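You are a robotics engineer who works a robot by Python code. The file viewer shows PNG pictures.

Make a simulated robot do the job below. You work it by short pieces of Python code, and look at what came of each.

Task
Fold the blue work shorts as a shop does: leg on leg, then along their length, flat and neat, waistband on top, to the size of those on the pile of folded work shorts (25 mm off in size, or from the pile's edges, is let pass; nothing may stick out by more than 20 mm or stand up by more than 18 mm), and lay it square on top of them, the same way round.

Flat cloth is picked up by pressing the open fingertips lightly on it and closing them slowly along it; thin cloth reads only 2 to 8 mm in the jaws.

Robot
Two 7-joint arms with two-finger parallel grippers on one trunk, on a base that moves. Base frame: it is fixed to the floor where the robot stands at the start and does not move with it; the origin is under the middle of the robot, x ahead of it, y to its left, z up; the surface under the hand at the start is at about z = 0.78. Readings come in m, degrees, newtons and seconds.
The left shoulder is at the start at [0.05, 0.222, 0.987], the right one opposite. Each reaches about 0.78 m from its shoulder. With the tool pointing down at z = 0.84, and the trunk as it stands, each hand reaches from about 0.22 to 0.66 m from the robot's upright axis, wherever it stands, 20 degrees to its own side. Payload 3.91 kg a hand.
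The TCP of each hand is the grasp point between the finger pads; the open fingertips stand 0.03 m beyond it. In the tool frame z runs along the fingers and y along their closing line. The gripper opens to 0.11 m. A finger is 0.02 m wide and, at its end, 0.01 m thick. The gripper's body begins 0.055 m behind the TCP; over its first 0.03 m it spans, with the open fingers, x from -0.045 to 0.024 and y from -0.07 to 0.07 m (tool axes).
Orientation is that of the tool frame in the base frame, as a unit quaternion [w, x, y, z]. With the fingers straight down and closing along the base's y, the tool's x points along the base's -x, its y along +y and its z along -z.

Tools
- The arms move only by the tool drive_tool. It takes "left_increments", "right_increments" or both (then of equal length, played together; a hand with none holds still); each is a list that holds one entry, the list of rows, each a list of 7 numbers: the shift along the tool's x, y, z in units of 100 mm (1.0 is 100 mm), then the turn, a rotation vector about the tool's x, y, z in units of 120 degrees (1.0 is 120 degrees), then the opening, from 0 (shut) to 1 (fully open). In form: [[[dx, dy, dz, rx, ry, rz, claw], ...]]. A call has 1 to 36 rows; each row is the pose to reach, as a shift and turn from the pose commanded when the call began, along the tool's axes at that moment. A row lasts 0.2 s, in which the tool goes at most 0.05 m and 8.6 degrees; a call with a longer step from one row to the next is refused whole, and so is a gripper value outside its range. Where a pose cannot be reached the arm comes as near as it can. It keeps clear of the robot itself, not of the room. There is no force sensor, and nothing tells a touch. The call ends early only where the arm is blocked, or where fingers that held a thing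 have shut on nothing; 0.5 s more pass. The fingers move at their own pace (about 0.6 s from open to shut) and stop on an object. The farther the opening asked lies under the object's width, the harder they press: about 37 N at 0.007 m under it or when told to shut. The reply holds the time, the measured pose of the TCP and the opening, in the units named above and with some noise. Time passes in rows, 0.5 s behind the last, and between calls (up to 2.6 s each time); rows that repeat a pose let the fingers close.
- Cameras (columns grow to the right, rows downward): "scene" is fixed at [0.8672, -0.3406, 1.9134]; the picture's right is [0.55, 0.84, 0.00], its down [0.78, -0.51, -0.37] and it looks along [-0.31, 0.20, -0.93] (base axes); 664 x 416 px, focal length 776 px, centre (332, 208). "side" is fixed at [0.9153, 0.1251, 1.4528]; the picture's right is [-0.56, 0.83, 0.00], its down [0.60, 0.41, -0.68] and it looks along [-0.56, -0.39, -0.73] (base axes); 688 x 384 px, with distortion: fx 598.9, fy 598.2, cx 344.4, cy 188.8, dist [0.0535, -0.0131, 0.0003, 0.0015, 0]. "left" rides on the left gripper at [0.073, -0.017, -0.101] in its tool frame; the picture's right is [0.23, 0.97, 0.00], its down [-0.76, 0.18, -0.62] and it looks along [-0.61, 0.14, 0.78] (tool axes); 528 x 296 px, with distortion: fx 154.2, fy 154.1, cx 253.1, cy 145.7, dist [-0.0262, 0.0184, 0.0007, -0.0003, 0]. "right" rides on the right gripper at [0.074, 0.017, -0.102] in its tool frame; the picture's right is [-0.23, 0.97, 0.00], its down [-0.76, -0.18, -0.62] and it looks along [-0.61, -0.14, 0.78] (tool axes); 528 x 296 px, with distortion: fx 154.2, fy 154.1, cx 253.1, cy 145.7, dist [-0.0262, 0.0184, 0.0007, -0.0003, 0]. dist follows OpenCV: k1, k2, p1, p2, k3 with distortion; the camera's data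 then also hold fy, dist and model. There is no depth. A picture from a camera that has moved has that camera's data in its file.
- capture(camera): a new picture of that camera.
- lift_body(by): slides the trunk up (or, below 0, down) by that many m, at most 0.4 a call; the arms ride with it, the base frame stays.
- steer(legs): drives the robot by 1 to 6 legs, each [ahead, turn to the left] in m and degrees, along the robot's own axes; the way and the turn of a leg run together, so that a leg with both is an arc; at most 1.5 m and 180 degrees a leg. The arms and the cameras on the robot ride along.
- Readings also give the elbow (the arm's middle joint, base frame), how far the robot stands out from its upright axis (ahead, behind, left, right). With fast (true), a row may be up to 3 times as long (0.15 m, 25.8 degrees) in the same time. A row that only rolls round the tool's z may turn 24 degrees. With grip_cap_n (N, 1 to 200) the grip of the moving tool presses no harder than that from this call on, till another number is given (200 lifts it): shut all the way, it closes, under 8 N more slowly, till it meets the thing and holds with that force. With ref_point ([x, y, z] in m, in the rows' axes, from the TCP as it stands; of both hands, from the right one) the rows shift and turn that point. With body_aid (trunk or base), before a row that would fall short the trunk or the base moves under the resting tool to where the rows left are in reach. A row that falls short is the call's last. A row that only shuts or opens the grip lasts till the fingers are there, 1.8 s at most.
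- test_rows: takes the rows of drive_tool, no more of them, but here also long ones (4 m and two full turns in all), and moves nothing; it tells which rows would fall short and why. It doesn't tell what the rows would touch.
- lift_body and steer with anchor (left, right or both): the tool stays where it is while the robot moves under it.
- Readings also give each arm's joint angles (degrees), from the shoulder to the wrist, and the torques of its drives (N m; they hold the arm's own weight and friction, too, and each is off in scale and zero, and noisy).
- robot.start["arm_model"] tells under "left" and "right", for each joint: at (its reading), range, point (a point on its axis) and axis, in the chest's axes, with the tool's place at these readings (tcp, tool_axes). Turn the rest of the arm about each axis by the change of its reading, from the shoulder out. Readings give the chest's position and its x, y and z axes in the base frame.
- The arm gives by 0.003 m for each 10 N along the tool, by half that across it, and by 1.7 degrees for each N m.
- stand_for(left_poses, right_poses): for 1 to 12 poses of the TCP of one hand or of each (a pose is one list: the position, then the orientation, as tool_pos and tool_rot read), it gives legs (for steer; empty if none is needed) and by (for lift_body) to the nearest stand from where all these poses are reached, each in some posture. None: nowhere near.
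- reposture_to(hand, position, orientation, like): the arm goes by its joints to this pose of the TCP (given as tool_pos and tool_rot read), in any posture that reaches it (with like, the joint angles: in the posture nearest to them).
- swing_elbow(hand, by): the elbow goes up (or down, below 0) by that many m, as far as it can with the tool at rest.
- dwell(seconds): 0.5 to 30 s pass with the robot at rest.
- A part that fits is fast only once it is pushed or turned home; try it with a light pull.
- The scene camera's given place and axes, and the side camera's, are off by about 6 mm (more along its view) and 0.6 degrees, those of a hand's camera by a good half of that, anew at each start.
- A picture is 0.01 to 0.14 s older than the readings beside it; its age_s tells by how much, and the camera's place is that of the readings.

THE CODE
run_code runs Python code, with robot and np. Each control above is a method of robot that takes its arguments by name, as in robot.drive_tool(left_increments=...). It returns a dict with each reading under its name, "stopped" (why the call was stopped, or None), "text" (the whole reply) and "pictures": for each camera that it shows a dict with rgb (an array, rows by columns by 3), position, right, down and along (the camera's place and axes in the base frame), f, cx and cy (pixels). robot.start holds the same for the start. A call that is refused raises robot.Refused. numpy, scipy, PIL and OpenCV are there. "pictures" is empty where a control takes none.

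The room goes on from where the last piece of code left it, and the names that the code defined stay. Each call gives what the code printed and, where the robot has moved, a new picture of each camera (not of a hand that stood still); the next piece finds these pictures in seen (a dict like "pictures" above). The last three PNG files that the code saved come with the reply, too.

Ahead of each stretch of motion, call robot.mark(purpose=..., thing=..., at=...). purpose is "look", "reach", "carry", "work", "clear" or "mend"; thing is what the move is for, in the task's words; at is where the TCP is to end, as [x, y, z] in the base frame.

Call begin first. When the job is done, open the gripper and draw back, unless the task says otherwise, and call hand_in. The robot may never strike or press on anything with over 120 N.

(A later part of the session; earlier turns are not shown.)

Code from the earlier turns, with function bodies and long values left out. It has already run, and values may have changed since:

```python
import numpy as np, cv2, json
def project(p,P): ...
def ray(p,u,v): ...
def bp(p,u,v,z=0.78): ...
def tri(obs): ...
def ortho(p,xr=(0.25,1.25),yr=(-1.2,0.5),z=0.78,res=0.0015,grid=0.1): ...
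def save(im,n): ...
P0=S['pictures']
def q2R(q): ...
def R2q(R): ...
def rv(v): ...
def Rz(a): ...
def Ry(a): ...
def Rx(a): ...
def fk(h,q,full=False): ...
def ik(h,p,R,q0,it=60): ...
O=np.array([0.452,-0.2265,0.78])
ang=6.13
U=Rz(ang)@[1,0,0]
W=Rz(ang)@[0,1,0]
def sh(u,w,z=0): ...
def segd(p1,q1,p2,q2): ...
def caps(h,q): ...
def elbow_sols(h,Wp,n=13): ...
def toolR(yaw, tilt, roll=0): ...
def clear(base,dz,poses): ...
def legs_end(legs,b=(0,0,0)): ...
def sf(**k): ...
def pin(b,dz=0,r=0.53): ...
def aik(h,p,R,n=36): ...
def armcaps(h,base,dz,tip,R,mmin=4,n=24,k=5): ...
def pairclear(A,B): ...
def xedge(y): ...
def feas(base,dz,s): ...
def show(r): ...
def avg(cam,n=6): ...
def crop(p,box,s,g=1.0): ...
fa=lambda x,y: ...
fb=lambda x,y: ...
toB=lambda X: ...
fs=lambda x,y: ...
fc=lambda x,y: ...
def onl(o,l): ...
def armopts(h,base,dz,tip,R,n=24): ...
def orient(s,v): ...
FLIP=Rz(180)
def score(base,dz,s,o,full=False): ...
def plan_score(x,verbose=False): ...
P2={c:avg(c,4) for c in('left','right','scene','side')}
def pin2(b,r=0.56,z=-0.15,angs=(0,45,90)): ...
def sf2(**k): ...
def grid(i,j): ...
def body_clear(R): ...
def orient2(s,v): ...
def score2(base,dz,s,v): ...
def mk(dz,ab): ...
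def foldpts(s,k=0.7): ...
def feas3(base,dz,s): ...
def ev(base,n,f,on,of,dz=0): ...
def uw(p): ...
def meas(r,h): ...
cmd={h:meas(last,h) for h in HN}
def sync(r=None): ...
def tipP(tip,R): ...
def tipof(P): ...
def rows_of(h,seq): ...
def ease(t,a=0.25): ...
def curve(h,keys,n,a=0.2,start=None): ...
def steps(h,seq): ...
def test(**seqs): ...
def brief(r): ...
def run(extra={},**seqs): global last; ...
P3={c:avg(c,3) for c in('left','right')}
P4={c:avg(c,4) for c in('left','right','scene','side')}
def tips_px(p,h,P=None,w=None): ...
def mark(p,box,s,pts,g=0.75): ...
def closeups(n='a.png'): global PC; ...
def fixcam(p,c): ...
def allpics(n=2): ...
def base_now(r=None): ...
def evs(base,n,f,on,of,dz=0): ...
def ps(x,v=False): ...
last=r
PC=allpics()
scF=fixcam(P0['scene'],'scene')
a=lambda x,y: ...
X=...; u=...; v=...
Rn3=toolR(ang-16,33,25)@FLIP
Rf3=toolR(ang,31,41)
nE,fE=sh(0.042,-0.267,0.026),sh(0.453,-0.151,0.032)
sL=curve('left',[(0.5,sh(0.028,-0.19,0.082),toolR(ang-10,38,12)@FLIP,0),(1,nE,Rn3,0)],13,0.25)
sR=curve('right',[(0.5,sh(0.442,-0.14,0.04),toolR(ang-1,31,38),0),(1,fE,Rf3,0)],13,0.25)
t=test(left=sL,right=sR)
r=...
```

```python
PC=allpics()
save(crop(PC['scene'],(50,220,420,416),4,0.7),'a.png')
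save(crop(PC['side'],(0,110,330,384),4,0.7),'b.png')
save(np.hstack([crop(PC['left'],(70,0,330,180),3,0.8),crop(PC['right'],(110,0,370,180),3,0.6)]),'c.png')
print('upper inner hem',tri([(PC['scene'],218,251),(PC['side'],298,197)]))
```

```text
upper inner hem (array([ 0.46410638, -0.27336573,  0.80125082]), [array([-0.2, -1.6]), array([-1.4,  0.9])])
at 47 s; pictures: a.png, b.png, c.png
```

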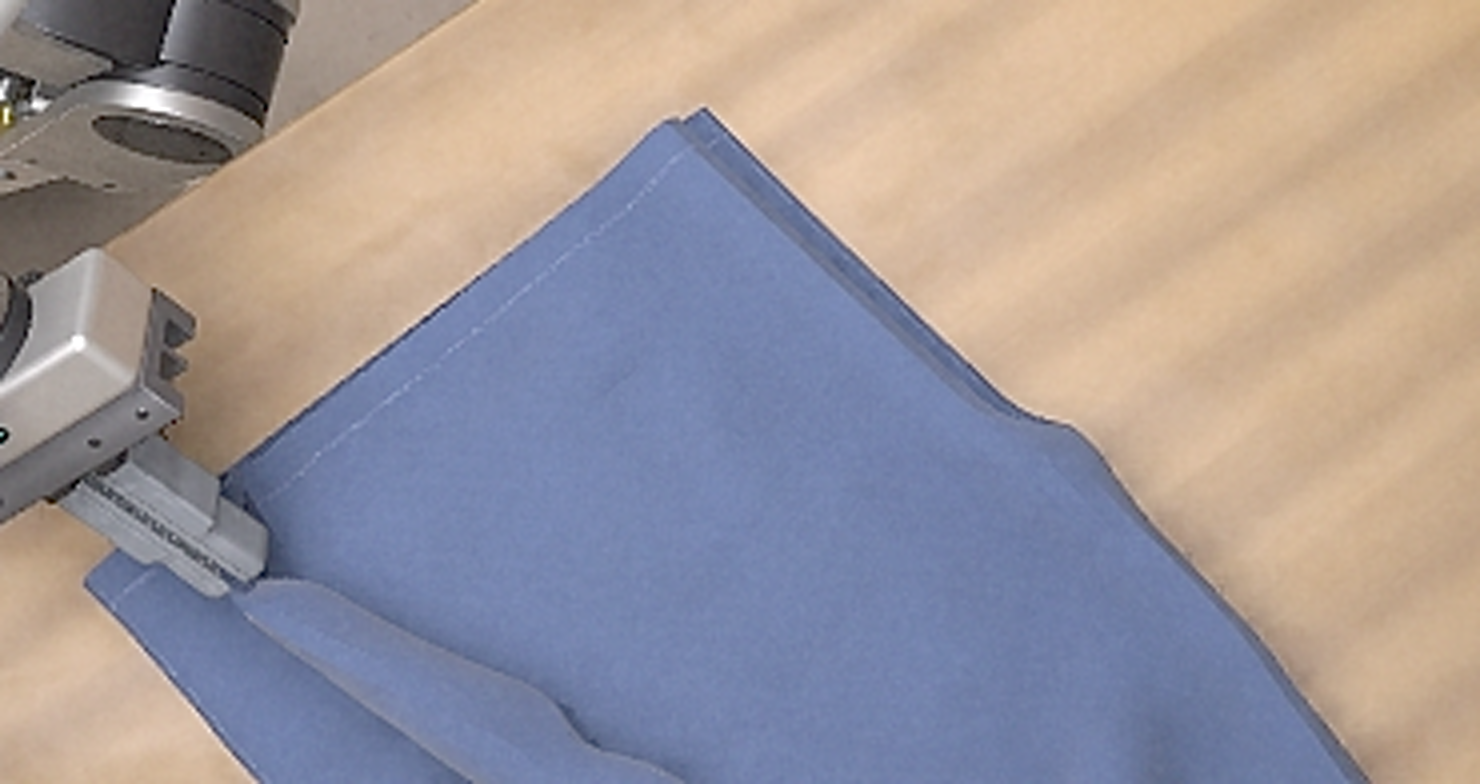

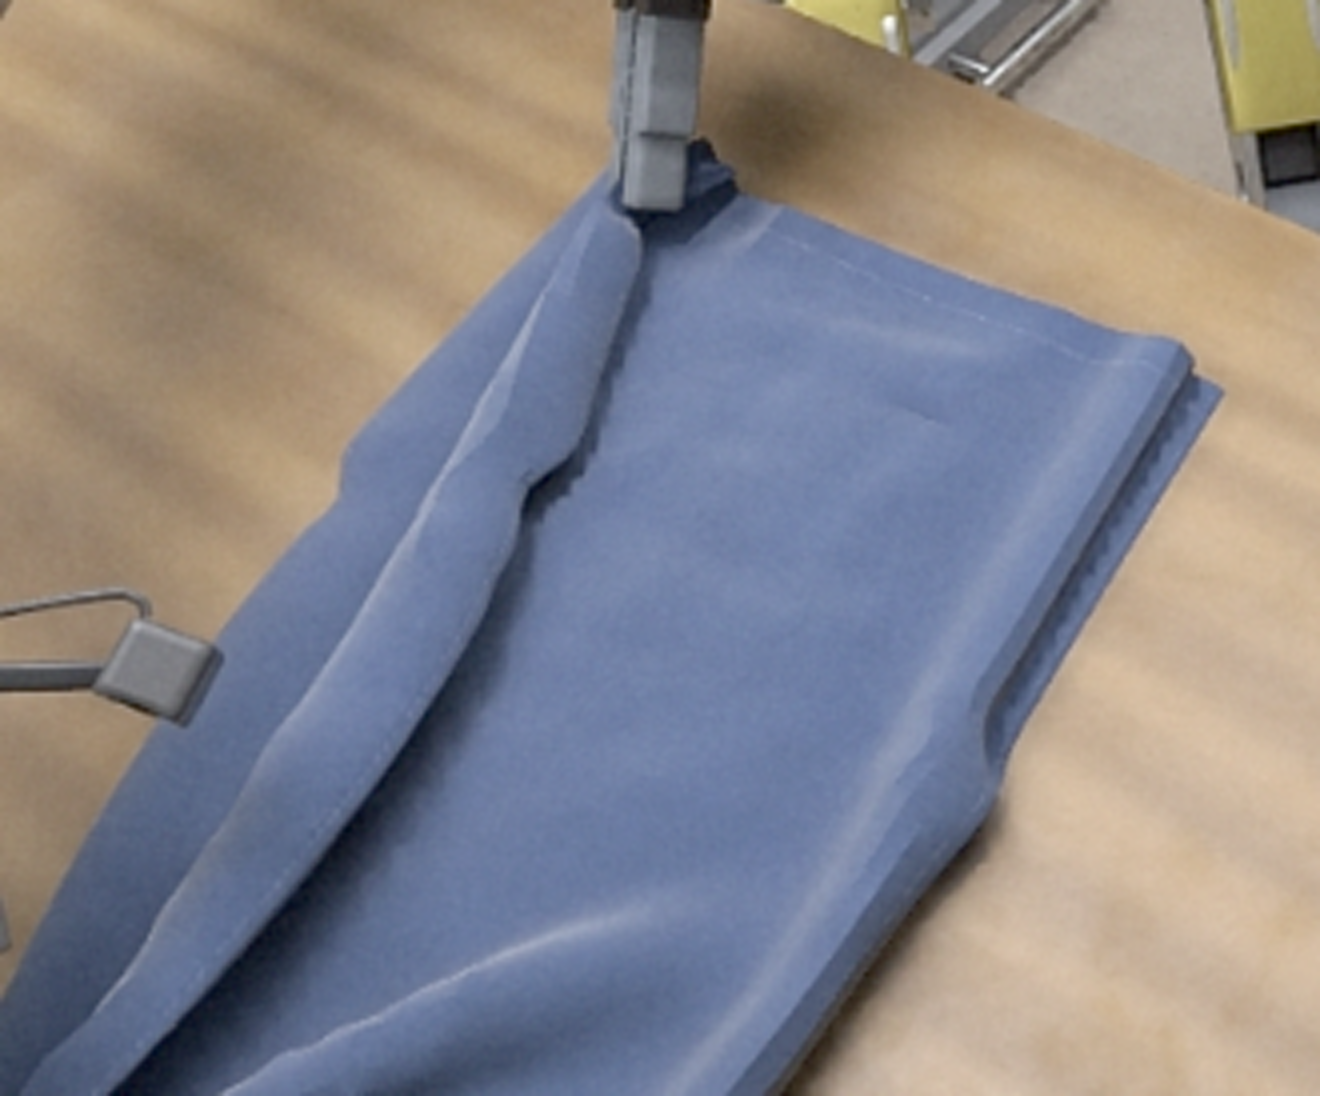

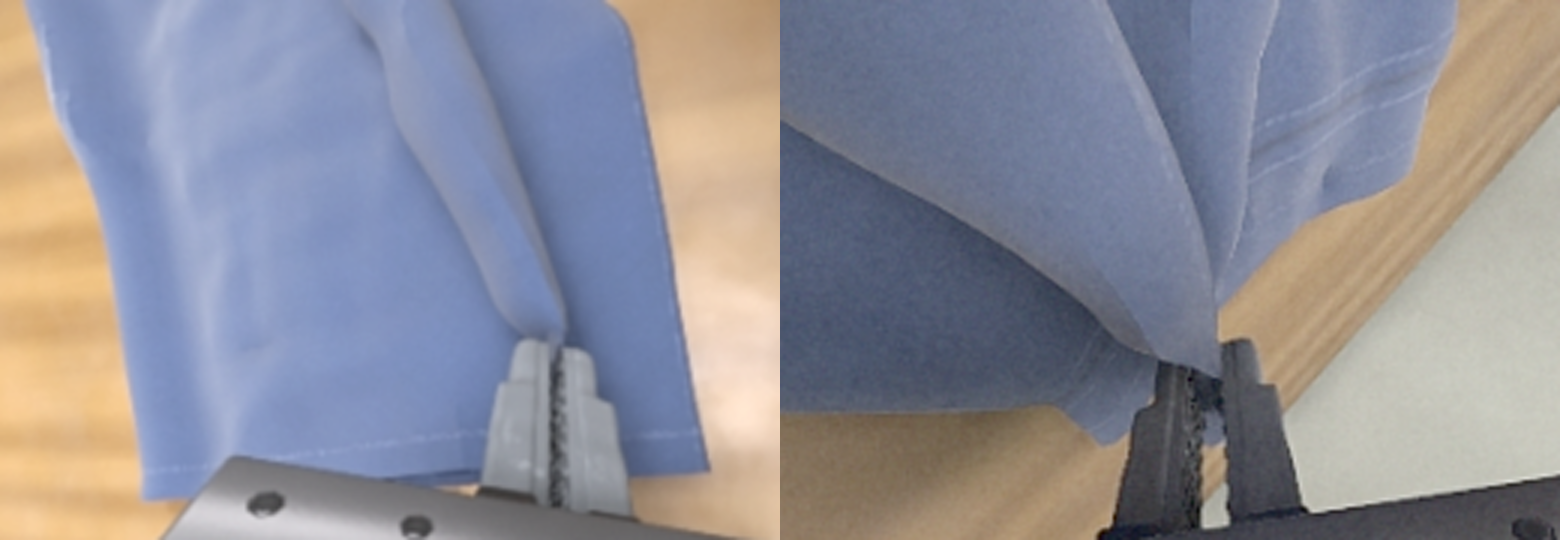

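```python
sL=curve('left',[(0.3,sh(0.042,-0.268,0.032),Rn3,0.36),(0.65,sh(0.04,-0.305,0.05),toolR(ang-16,33,13)@FLIP,0.4),(1,sh(0.04,-0.30,0.12),toolR(ang-18,30,8)@FLIP,0.45)],12,0.1)
sR=curve('right',[(0.3,sh(0.453,-0.152,0.044),Rf3,0.36),(0.65,sh(0.45,-0.20,0.062),toolR(ang,31,38),0.4),(1,sh(0.41,-0.26,0.14),toolR(ang,28,25),0.45)],12,0.1)
t=test(left=sL,right=sR)
if 'every row' in t['text']:
    robot.mark(purpose='clear',thing='blue work shorts',at=[float(x) for x in sL[-1][0]])
    r=run(left=sL,right=sR)
```

```text
{'left': (np.float64(0.023), np.float64(3.2)), 'right': (np.float64(0.034), np.float64(3.5))}
every row is in reach
t 50.2 stopped: None base [0.1248, -0.6438, 47.8] chest [0.1256, -0.6423, 0.9873]
  left tip [ 0.524  -0.5205  0.9006] err mm [0.2 0.1 0.6] deg 0.2 w 0.0506 q [99.2, -11.0, -78.0, 92.4, -106.7, 83.2, 42.5] tq [10.13, 0.31, 7.76, -1.12, -0.69, -0.51, 0.1] elbow [0.241, -0.296, 1.038]
  right tip [ 0.8875 -0.4413  0.9205] err mm [-0.  -0.1  0.4] deg 0.2 w 0.0485 q [112.3, 50.4, -108.3, 59.1, -84.9, 60.2, -123.2] tq [12.02, -3.04, 5.32, -1.65, -0.04, -0.61, -0.03] elbow [0.614, -0.757, 1.059]
   left joints allow a turn about the tool's z of : [210.0, -140.0]
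   right joints allow a turn about the tool's z of : [300.0, -40.0]
at 50 s; pictures: scene, right, left, side
```

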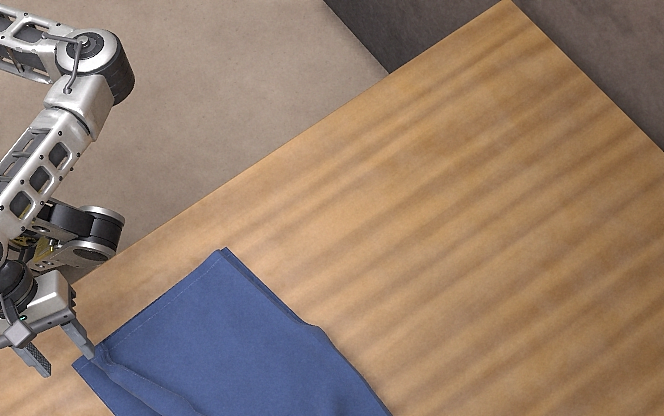

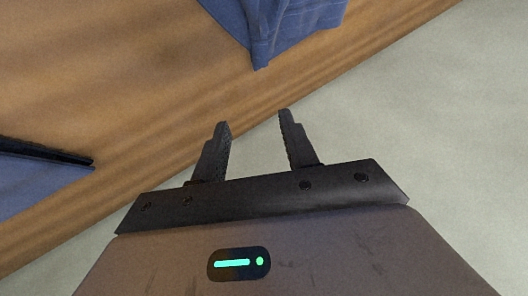

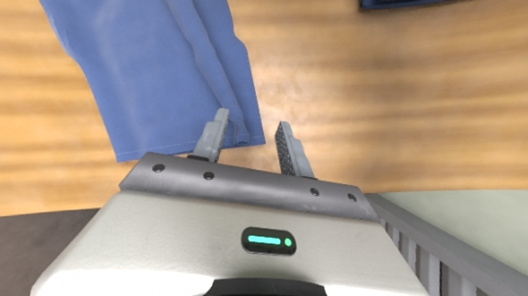

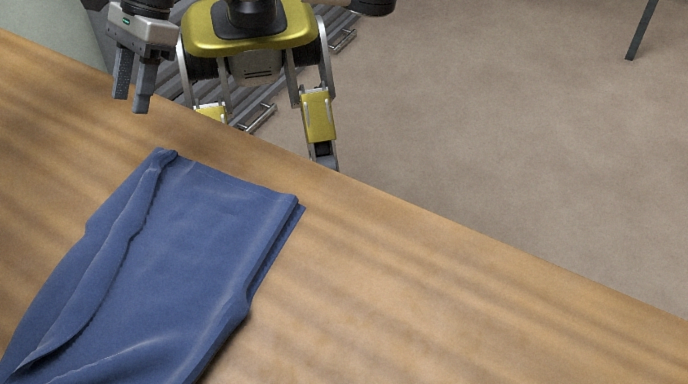

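```python
PC=allpics(4); PF=PC
save(crop(PC['side'],(0,130,260,384),5,0.7),'b.png')
save(np.vstack([np.hstack([crop(PC['left'],(140,0,290,160),4,0.9),crop(PC['scene'],(60,316,180,416),6.4,0.7)]),cv2.resize(crop(PC['right'],(185,0,356,85),8,0.6),(1368,680))]),'c.png')
def orthouw(p,ur=(-0.05,0.55),wr=(-0.38,0.05),z=0.79,res=0.0008,grid=0.05,g=0.75,frame=None):
    o,Uu,Ww=frame or (O,U,W)
    us=np.arange(ur[1],ur[0],-res); ws=np.arange(wr[1],wr[0],-res); A,B=np.meshgrid(us,ws,indexing='ij')
    Pn=o+A[...,None]*Uu+B[...,None]*Ww; Pn[...,2]=z
    uv=project(p,Pn).astype(np.float32)
    im=cv2.remap(np.ascontiguousarray((255*(p['rgb']/255.)**g).astype(np.uint8)),uv[...,0],uv[...,1],cv2.INTER_CUBIC); ov=im.copy()
    for gx in np.arange(np.ceil(ur[0]/grid-1e-6)*grid,ur[1],grid):
        r_=int(round((ur[1]-gx)/res)); cv2.line(ov,(0,r_),(im.shape[1],r_),(255,255,255),1)
        for I in(im,ov): cv2.putText(I,f'{gx:.2f}',(2,r_-2),0,0.4,(255,255,0),1)
    for gy in np.arange(np.ceil(wr[0]/grid-1e-6)*grid,wr[1],grid):
        c=int(round((wr[1]-gy)/res)); cv2.line(ov,(c,0),(c,im.shape[0]),(255,255,255),1)
        for I in(im,ov): cv2.putText(I,f'{gy:.2f}',(c+2,12),0,0.35,(255,255,0),1)
    return cv2.addWeighted(im,0.8,ov,0.2,0)
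save(np.vstack([np.hstack([orthouw(PC[c],z=0.797) for c in cs]) for cs in (('side','scene'),('left','right'))]),'a.png')
```

```text
at 50 s; pictures: b.png, c.png, a.png
```

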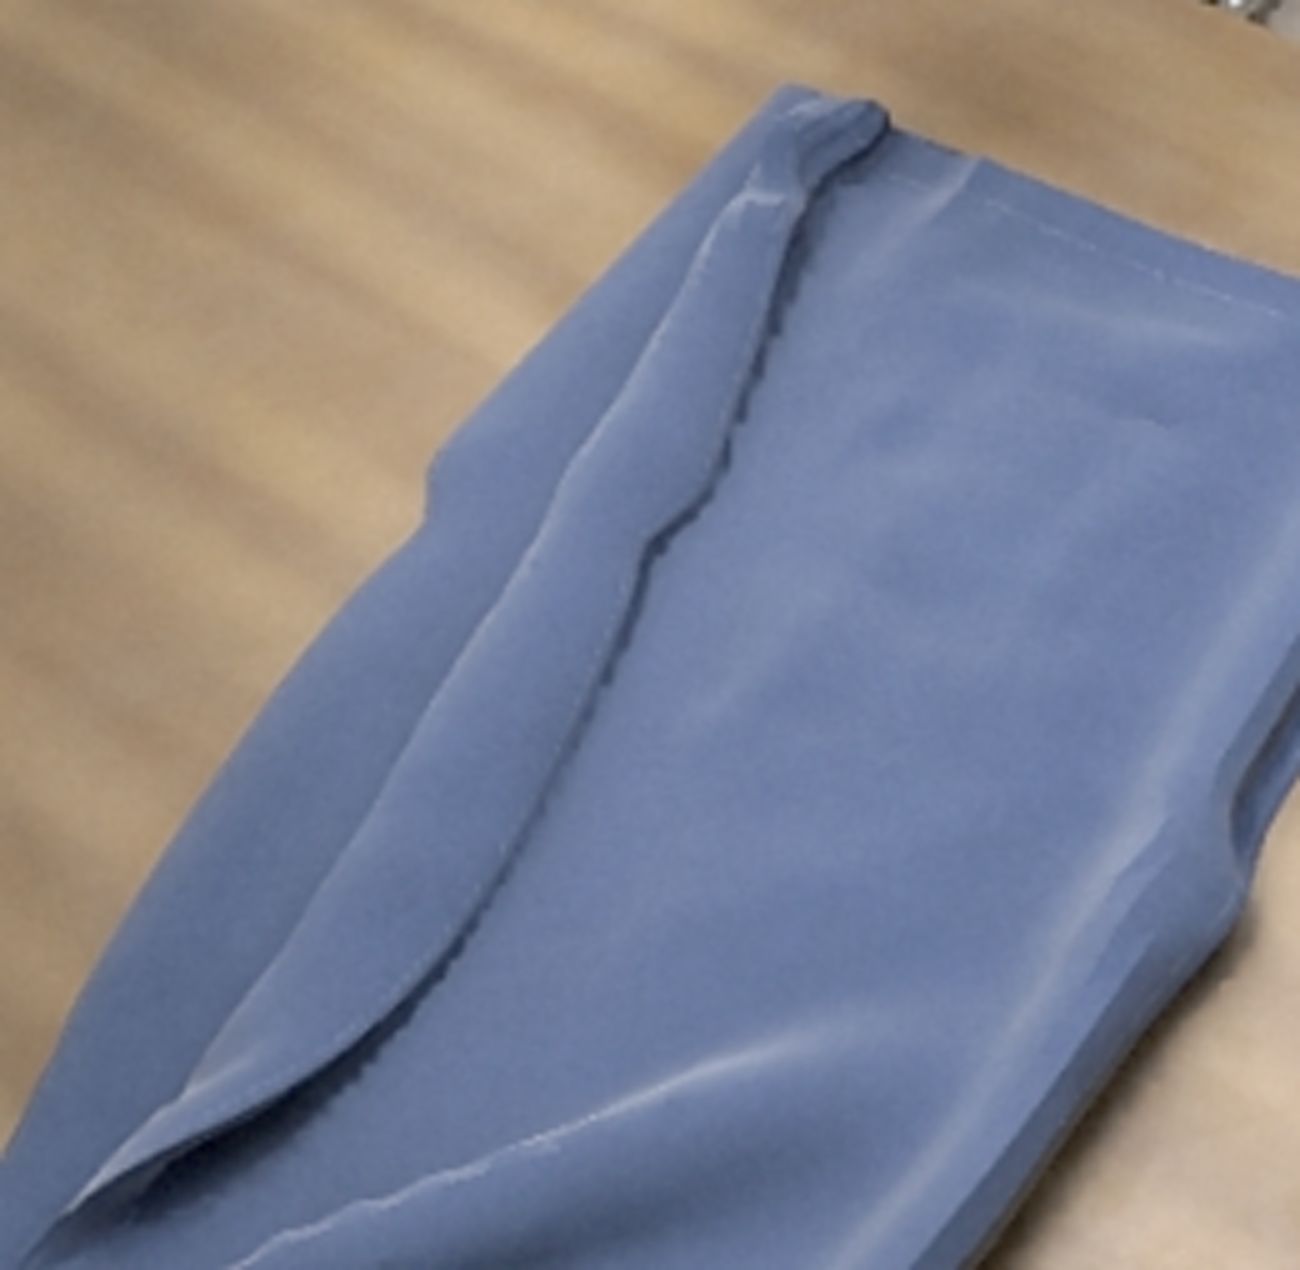

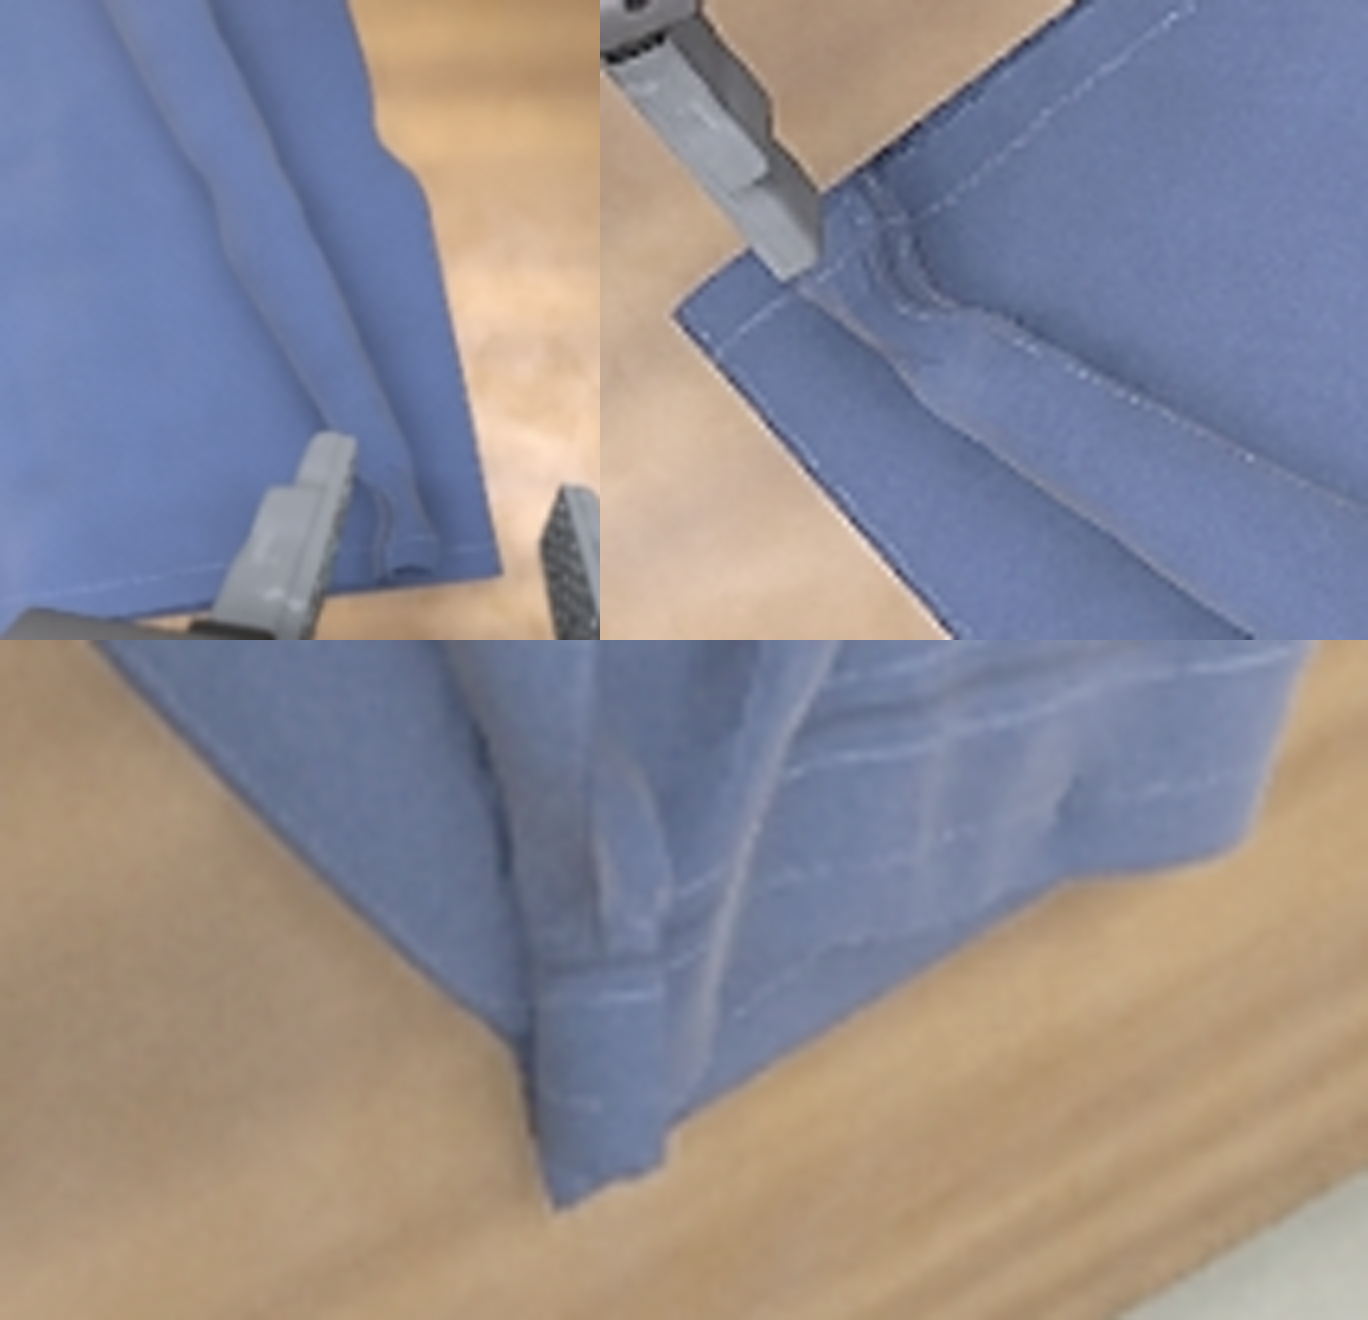

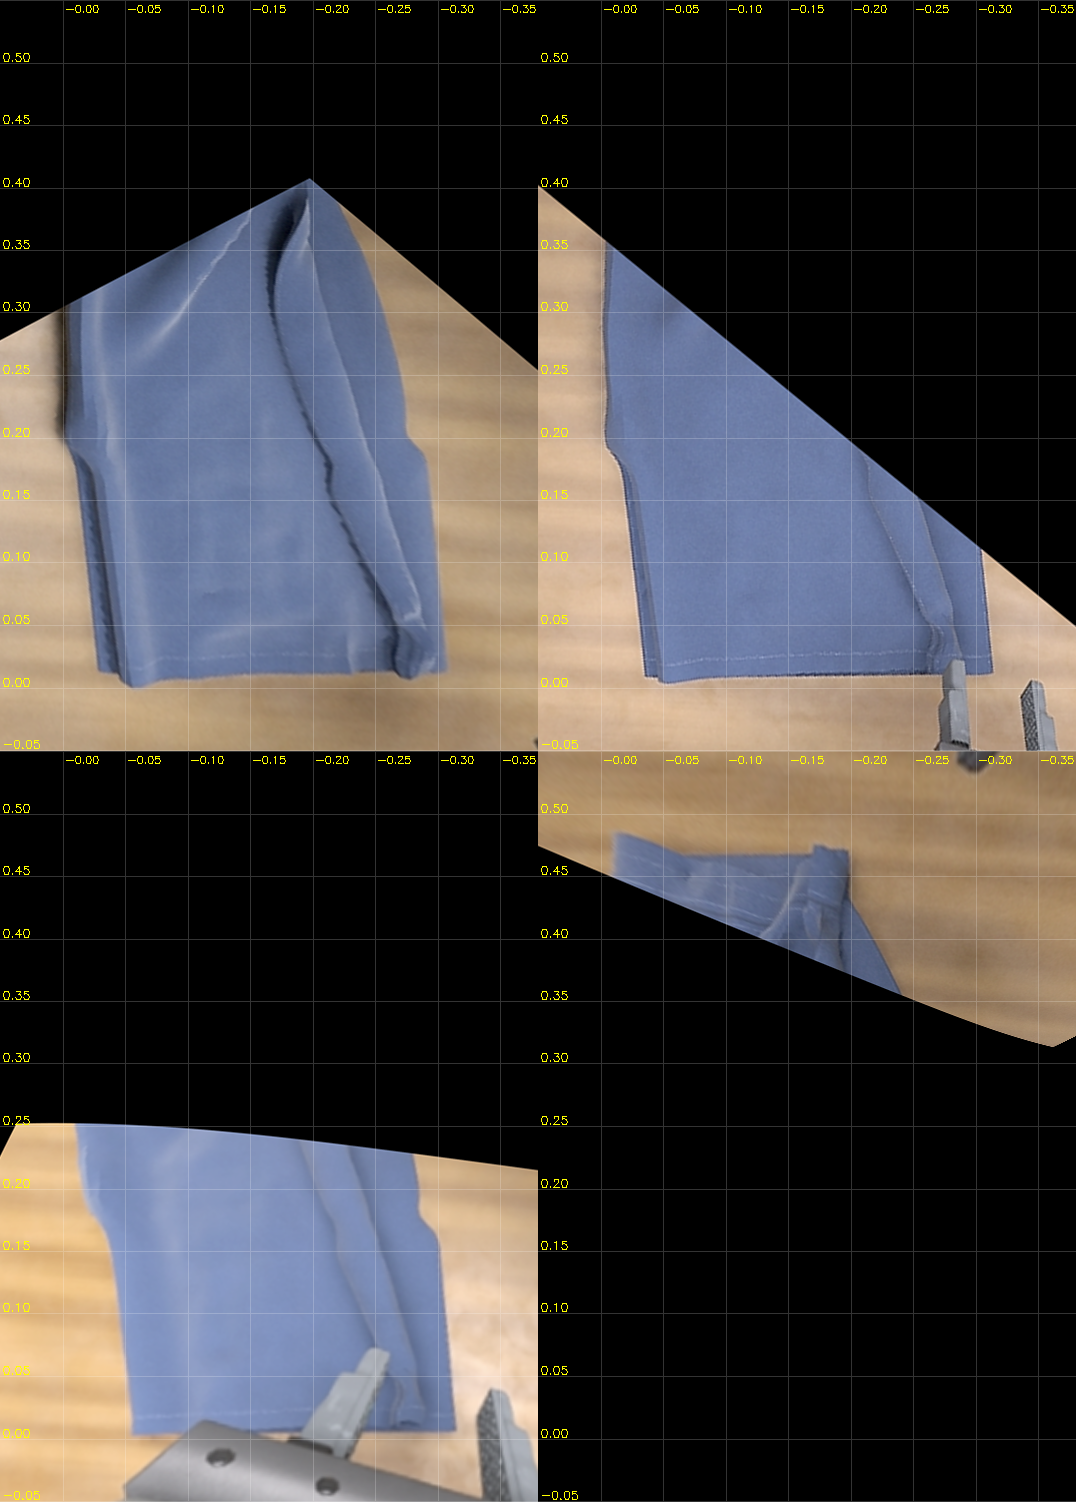

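```python
bN=base_now(); RB=Rz(bN[2]); Bo=np.array([bN[0],bN[1],0])
RLp=toolR(bN[2]+74,-10)
sL=curve('left',[(0.35,sh(0.02,-0.17,0.17),toolR(ang-18,25,-5)@FLIP,0.6),(1,Bo+RB@[0.47,0.2,0.95],RLp,1.0)],16,0.2)
Rm0=toolR(ang,40,26)
sR=curve('right',[(0.5,sh(0.43,-0.19,0.11),toolR(ang,35,26),0.0),(1,sh(0.445,-0.125,0.07),Rm0,0.0)],16,0.2)
t=test(left=sL,right=sR)
if 'every row' in t['text']:
    robot.mark(purpose='mend',thing='blue work shorts: turn out the folded-back side seam',at=[float(x) for x in sR[-1][0]])
    r=run(left=sL,right=sR)
    PC=allpics(4); save(crop(PC['right'],(130,0,380,150),6,0.55),'a.png')
```

```text
{'left': (np.float64(0.04), np.float64(5.9)), 'right': (np.float64(0.012), np.float64(1.1))}
every row is in reach
t 53.7 stopped: None base [0.1248, -0.6438, 47.8] chest [0.1256, -0.6423, 0.987]
  left tip [ 0.292  -0.1593  0.9503] err mm [-0.   0.2  0.3] deg 0.1 w 0.1093 q [108.4, 42.1, -83.3, 82.4, -69.0, 105.5, -59.9] tq [11.32, -1.81, 7.5, -1.51, -0.11, -0.28, 0.09] elbow [0.005, -0.168, 1.063]
  right tip [ 0.9081 -0.3031  0.8504] err mm [0.2 0.1 0.3] deg 0.2 w 0.0 q [96.4, 21.8, -111.5, 27.4, -89.7, 43.1, -115.7] tq [15.66, -0.29, 2.91, -2.22, -0.14, -0.53, 0.0] elbow [0.582, -0.607, 1.011]
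   left joints allow a turn about the tool's z of : [110.0, -240.0]
   right joints allow a turn about the tool's z of : [290.0, -50.0]
at 54 s; pictures: scene, right, left, side, a.png
```

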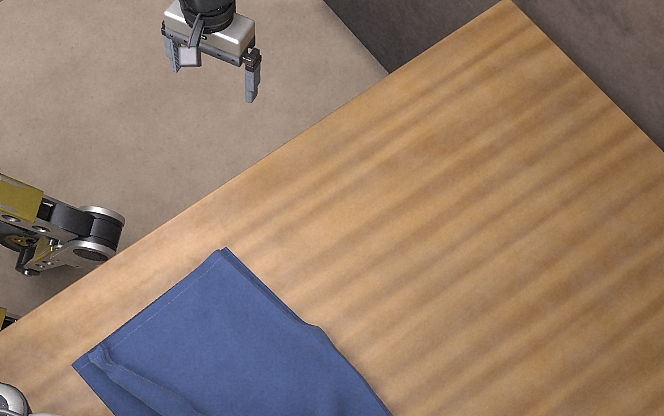

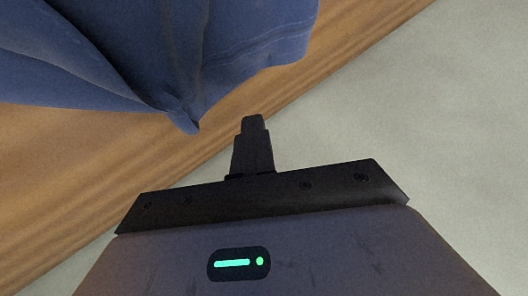

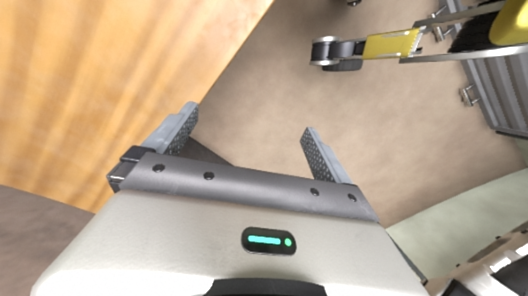

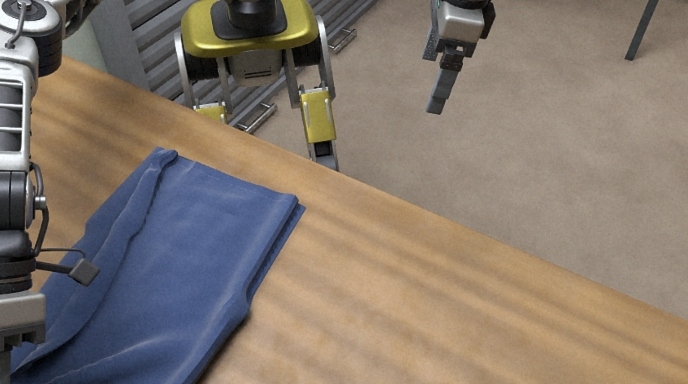

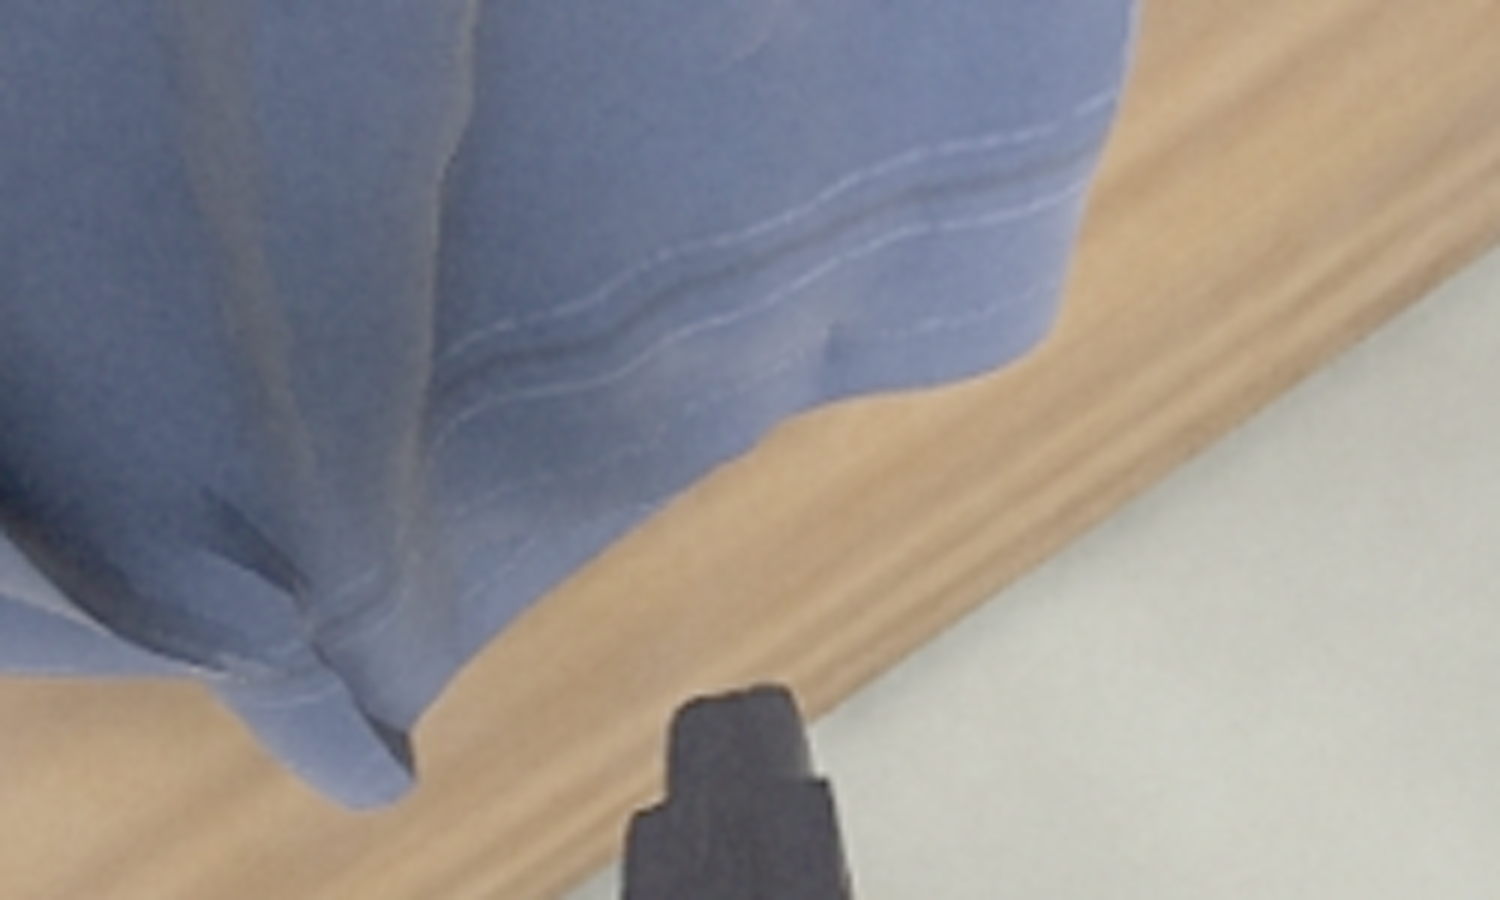

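```python
ks=[(0.25,sh(0.36,-0.142,0.045),toolR(ang,36,6),0),(0.38,sh(0.348,-0.144,0.015),toolR(ang,35,3),0),(0.58,sh(0.335,-0.2,0.0135),toolR(ang,29,0),0),(0.75,sh(0.30,-0.229,0.012),toolR(ang,21,-4),0),(1,sh(0.225,-0.252,0.010),toolR(ang,8,-7),0)]
sR=curve('right',ks,28,0.08)
t=test(right=sR)
if 'every row' in t['text']:
    robot.mark(purpose='mend',thing='blue work shorts: turn out the folded-back side seam',at=[float(x) for x in sR[-1][0]])
    r=run(right=sR)
    PC=allpics(3); save(crop(PC['side'],(0,130,260,384),4,0.7),'a.png')
```

```text
{'right': (np.float64(0.017), np.float64(3.2))}
every row is in reach
t 59.8 stopped: None base [0.1248, -0.6438, 47.8] chest [0.1256, -0.6423, 0.9869]
  left tip [ 0.2923 -0.1595  0.9501] err mm [ 0.3 -0.   0.1] deg 0.2 w 0.1093 q [108.3, 42.0, -83.3, 82.4, -69.1, 105.5, -59.7] tq [11.84, -1.5, 7.38, -1.36, -0.02, -0.31, 0.05] elbow [0.006, -0.168, 1.063]
  right tip [ 0.7033 -0.453   0.7898] err mm [ 0.5 -0.  -0.2] deg 0.4 w 0.0 q [111.3, 40.3, -120.7, 80.4, -80.8, 81.8, -103.4] tq [12.21, -1.3, 5.27, -1.93, -0.03, 0.13, 0.0] elbow [0.608, -0.707, 1.064]
   right joints allow a turn about the tool's z of : [280.0, -60.0]
at 60 s; pictures: scene, right, side, a.png
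```

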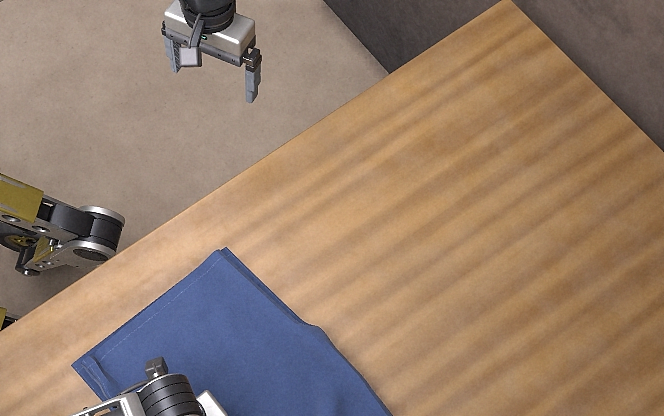

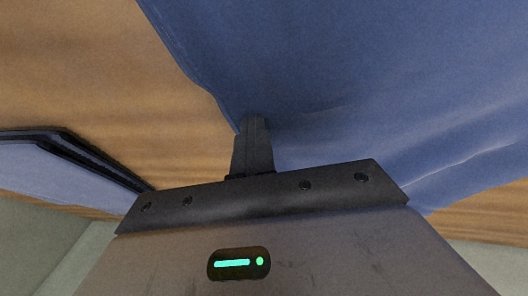

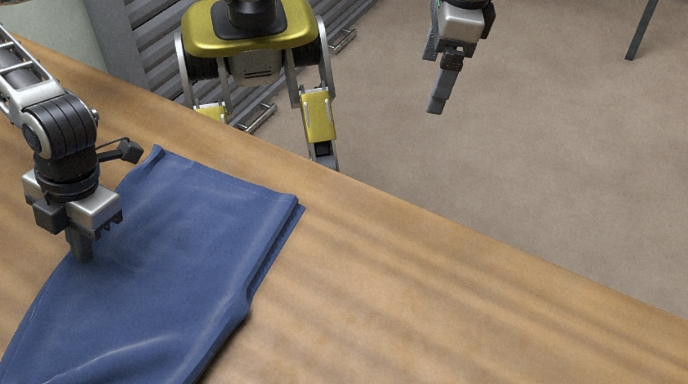

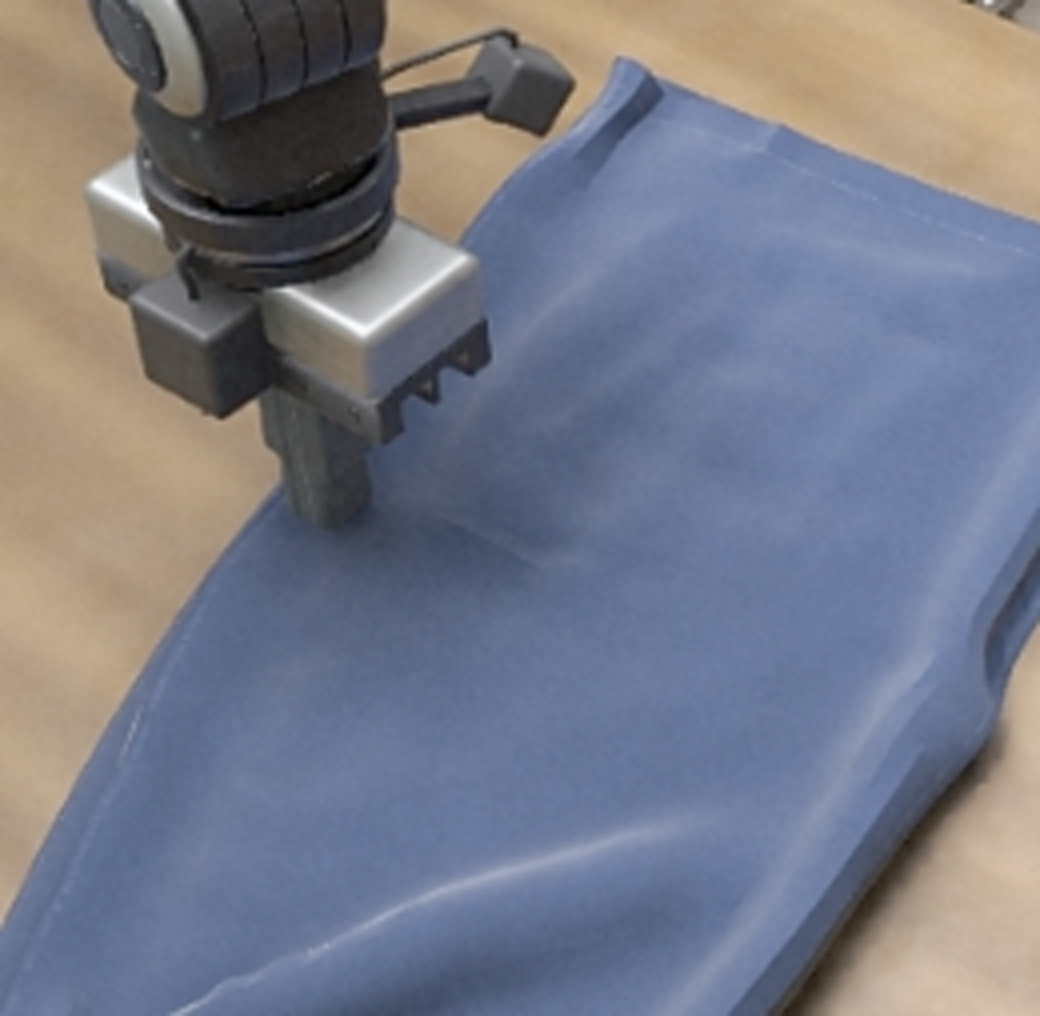

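```python
PC=allpics(5)
save(np.hstack([crop(PC['side'],(125,135,205,195),9,0.7),crop(PC['scene'],(60,335,140,395),9,0.7)]),'a.png')
save(np.hstack([orthouw(PC[c],z=0.79) for c in ('side','scene','right')]),'b.png')
save(crop(PC['right'],(0,0,528,230),3,0.6),'c.png')
```

```text
at 60 s; pictures: a.png, b.png, c.png
```

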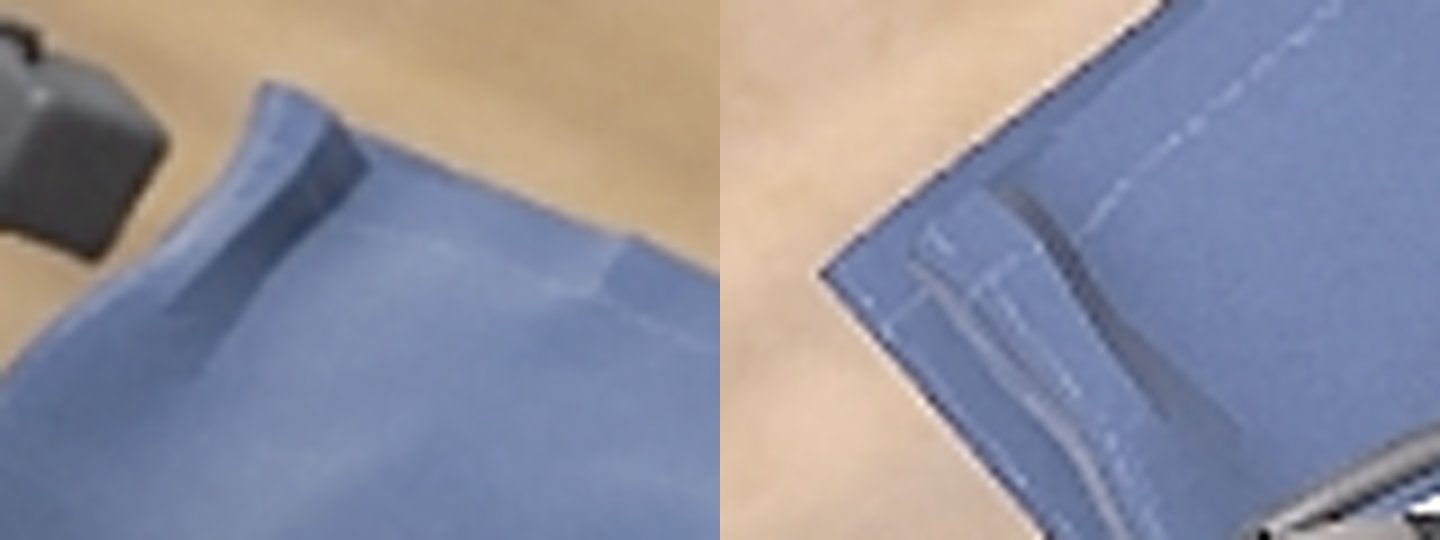

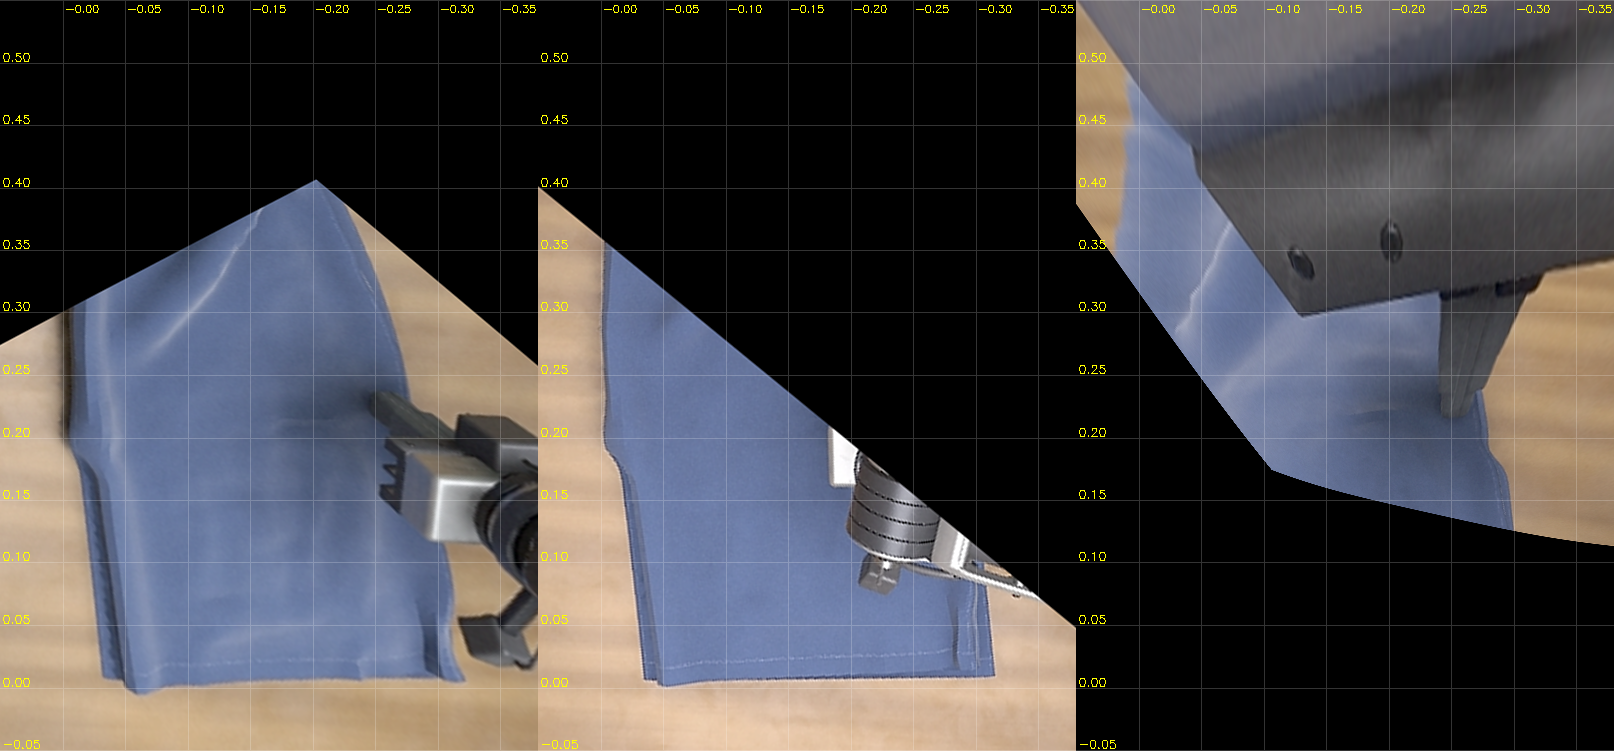

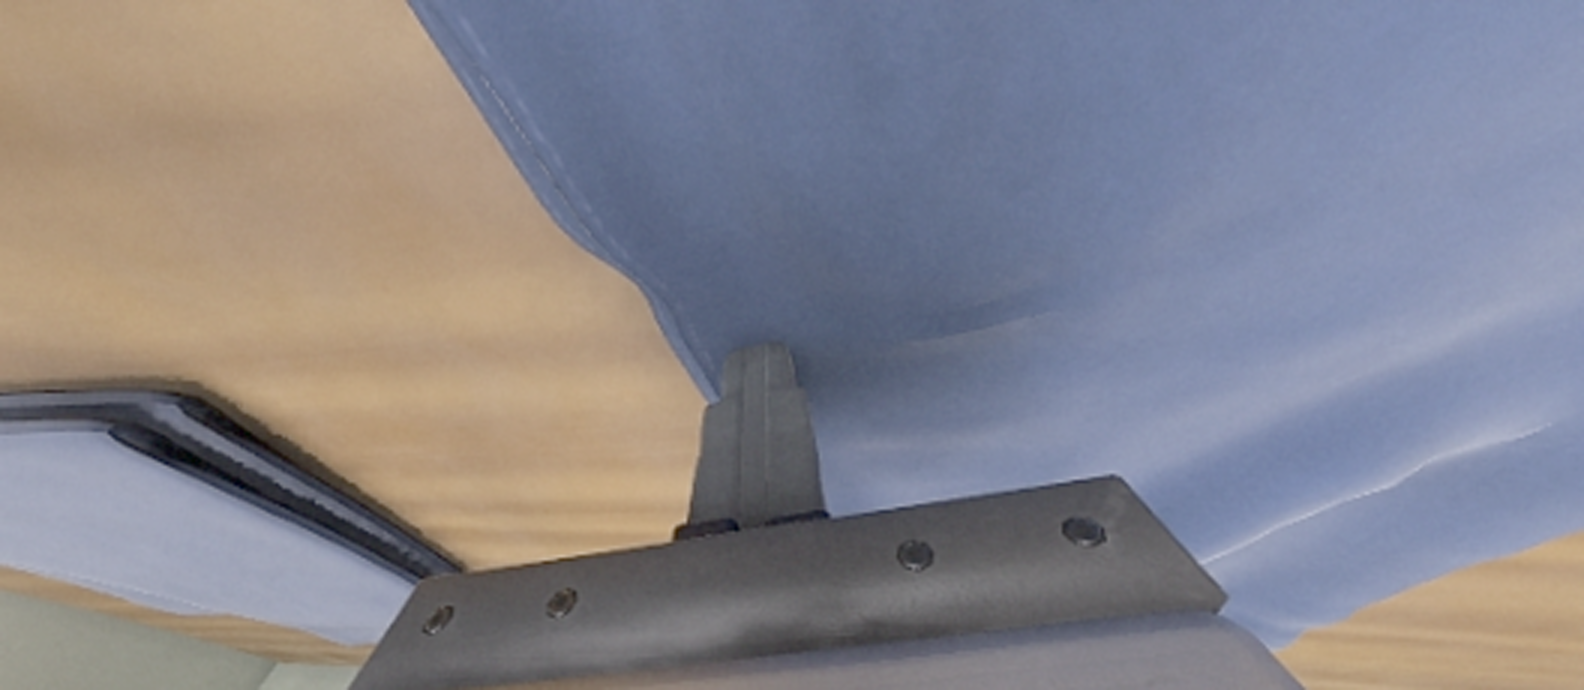

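```python
Rk=toolR(ang,0,-6)
ks=[(0.12,sh(0.2,-0.252,0.032),toolR(ang,6,-7),0),(0.40,sh(0.05,-0.25,0.034),Rk,0),(0.53,sh(0.026,-0.258,0.010),Rk,0),(0.68,sh(0.025,-0.295,0.0085),toolR(ang,0,-3),0),(0.83,sh(0.025,-0.332,0.008),toolR(ang,0,0),0),(1,sh(0.06,-0.355,0.06),toolR(ang,0,2),0)]
sR=curve('right',ks,28,0.08)
t=test(right=sR)
if 'every row' in t['text']:
    robot.mark(purpose='mend',thing='blue work shorts: flatten the curled hem corner',at=[float(x) for x in sR[-1][0]])
    r=run(right=sR)
    PC=allpics(3); save(crop(PC['side'],(0,110,330,384),4,0.7),'a.png'); save(np.hstack([crop(PC['side'],(125,135,205,195),9,0.7),crop(PC['scene'],(60,335,140,395),9,0.7)]),'b.png'); save(crop(PC['right'],(200,0,528,200),4,0.7),'c.png')
```

```text
{'right': (np.float64(0.025), np.float64(0.8))}
every row is in reach
t 65.7 stopped: None base [0.1248, -0.6438, 47.8] chest [0.1256, -0.6423, 0.9868]
  left tip [ 0.2923 -0.1595  0.9501] err mm [ 0.3 -0.   0.1] deg 0.2 w 0.1093 q [108.3, 42.0, -83.3, 82.4, -69.1, 105.5, -59.7] tq [11.73, -1.61, 7.28, -1.15, -0.03, -0.32, 0.04] elbow [0.006, -0.168, 1.063]
  right tip [ 0.5496 -0.5735  0.8397] err mm [ 0.1 -0.4 -0.3] deg 0.1 w 0.0 q [129.7, 70.2, -118.2, 127.6, -74.3, 88.1, -84.2] tq [6.69, -4.09, 4.96, -1.72, 0.08, 0.03, 0.02] elbow [0.592, -0.866, 1.054]
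   right joints allow a turn about the tool's z of : [260.0, -90.0]
at 66 s; pictures: scene, right, side, a.png, b.png, c.png
```

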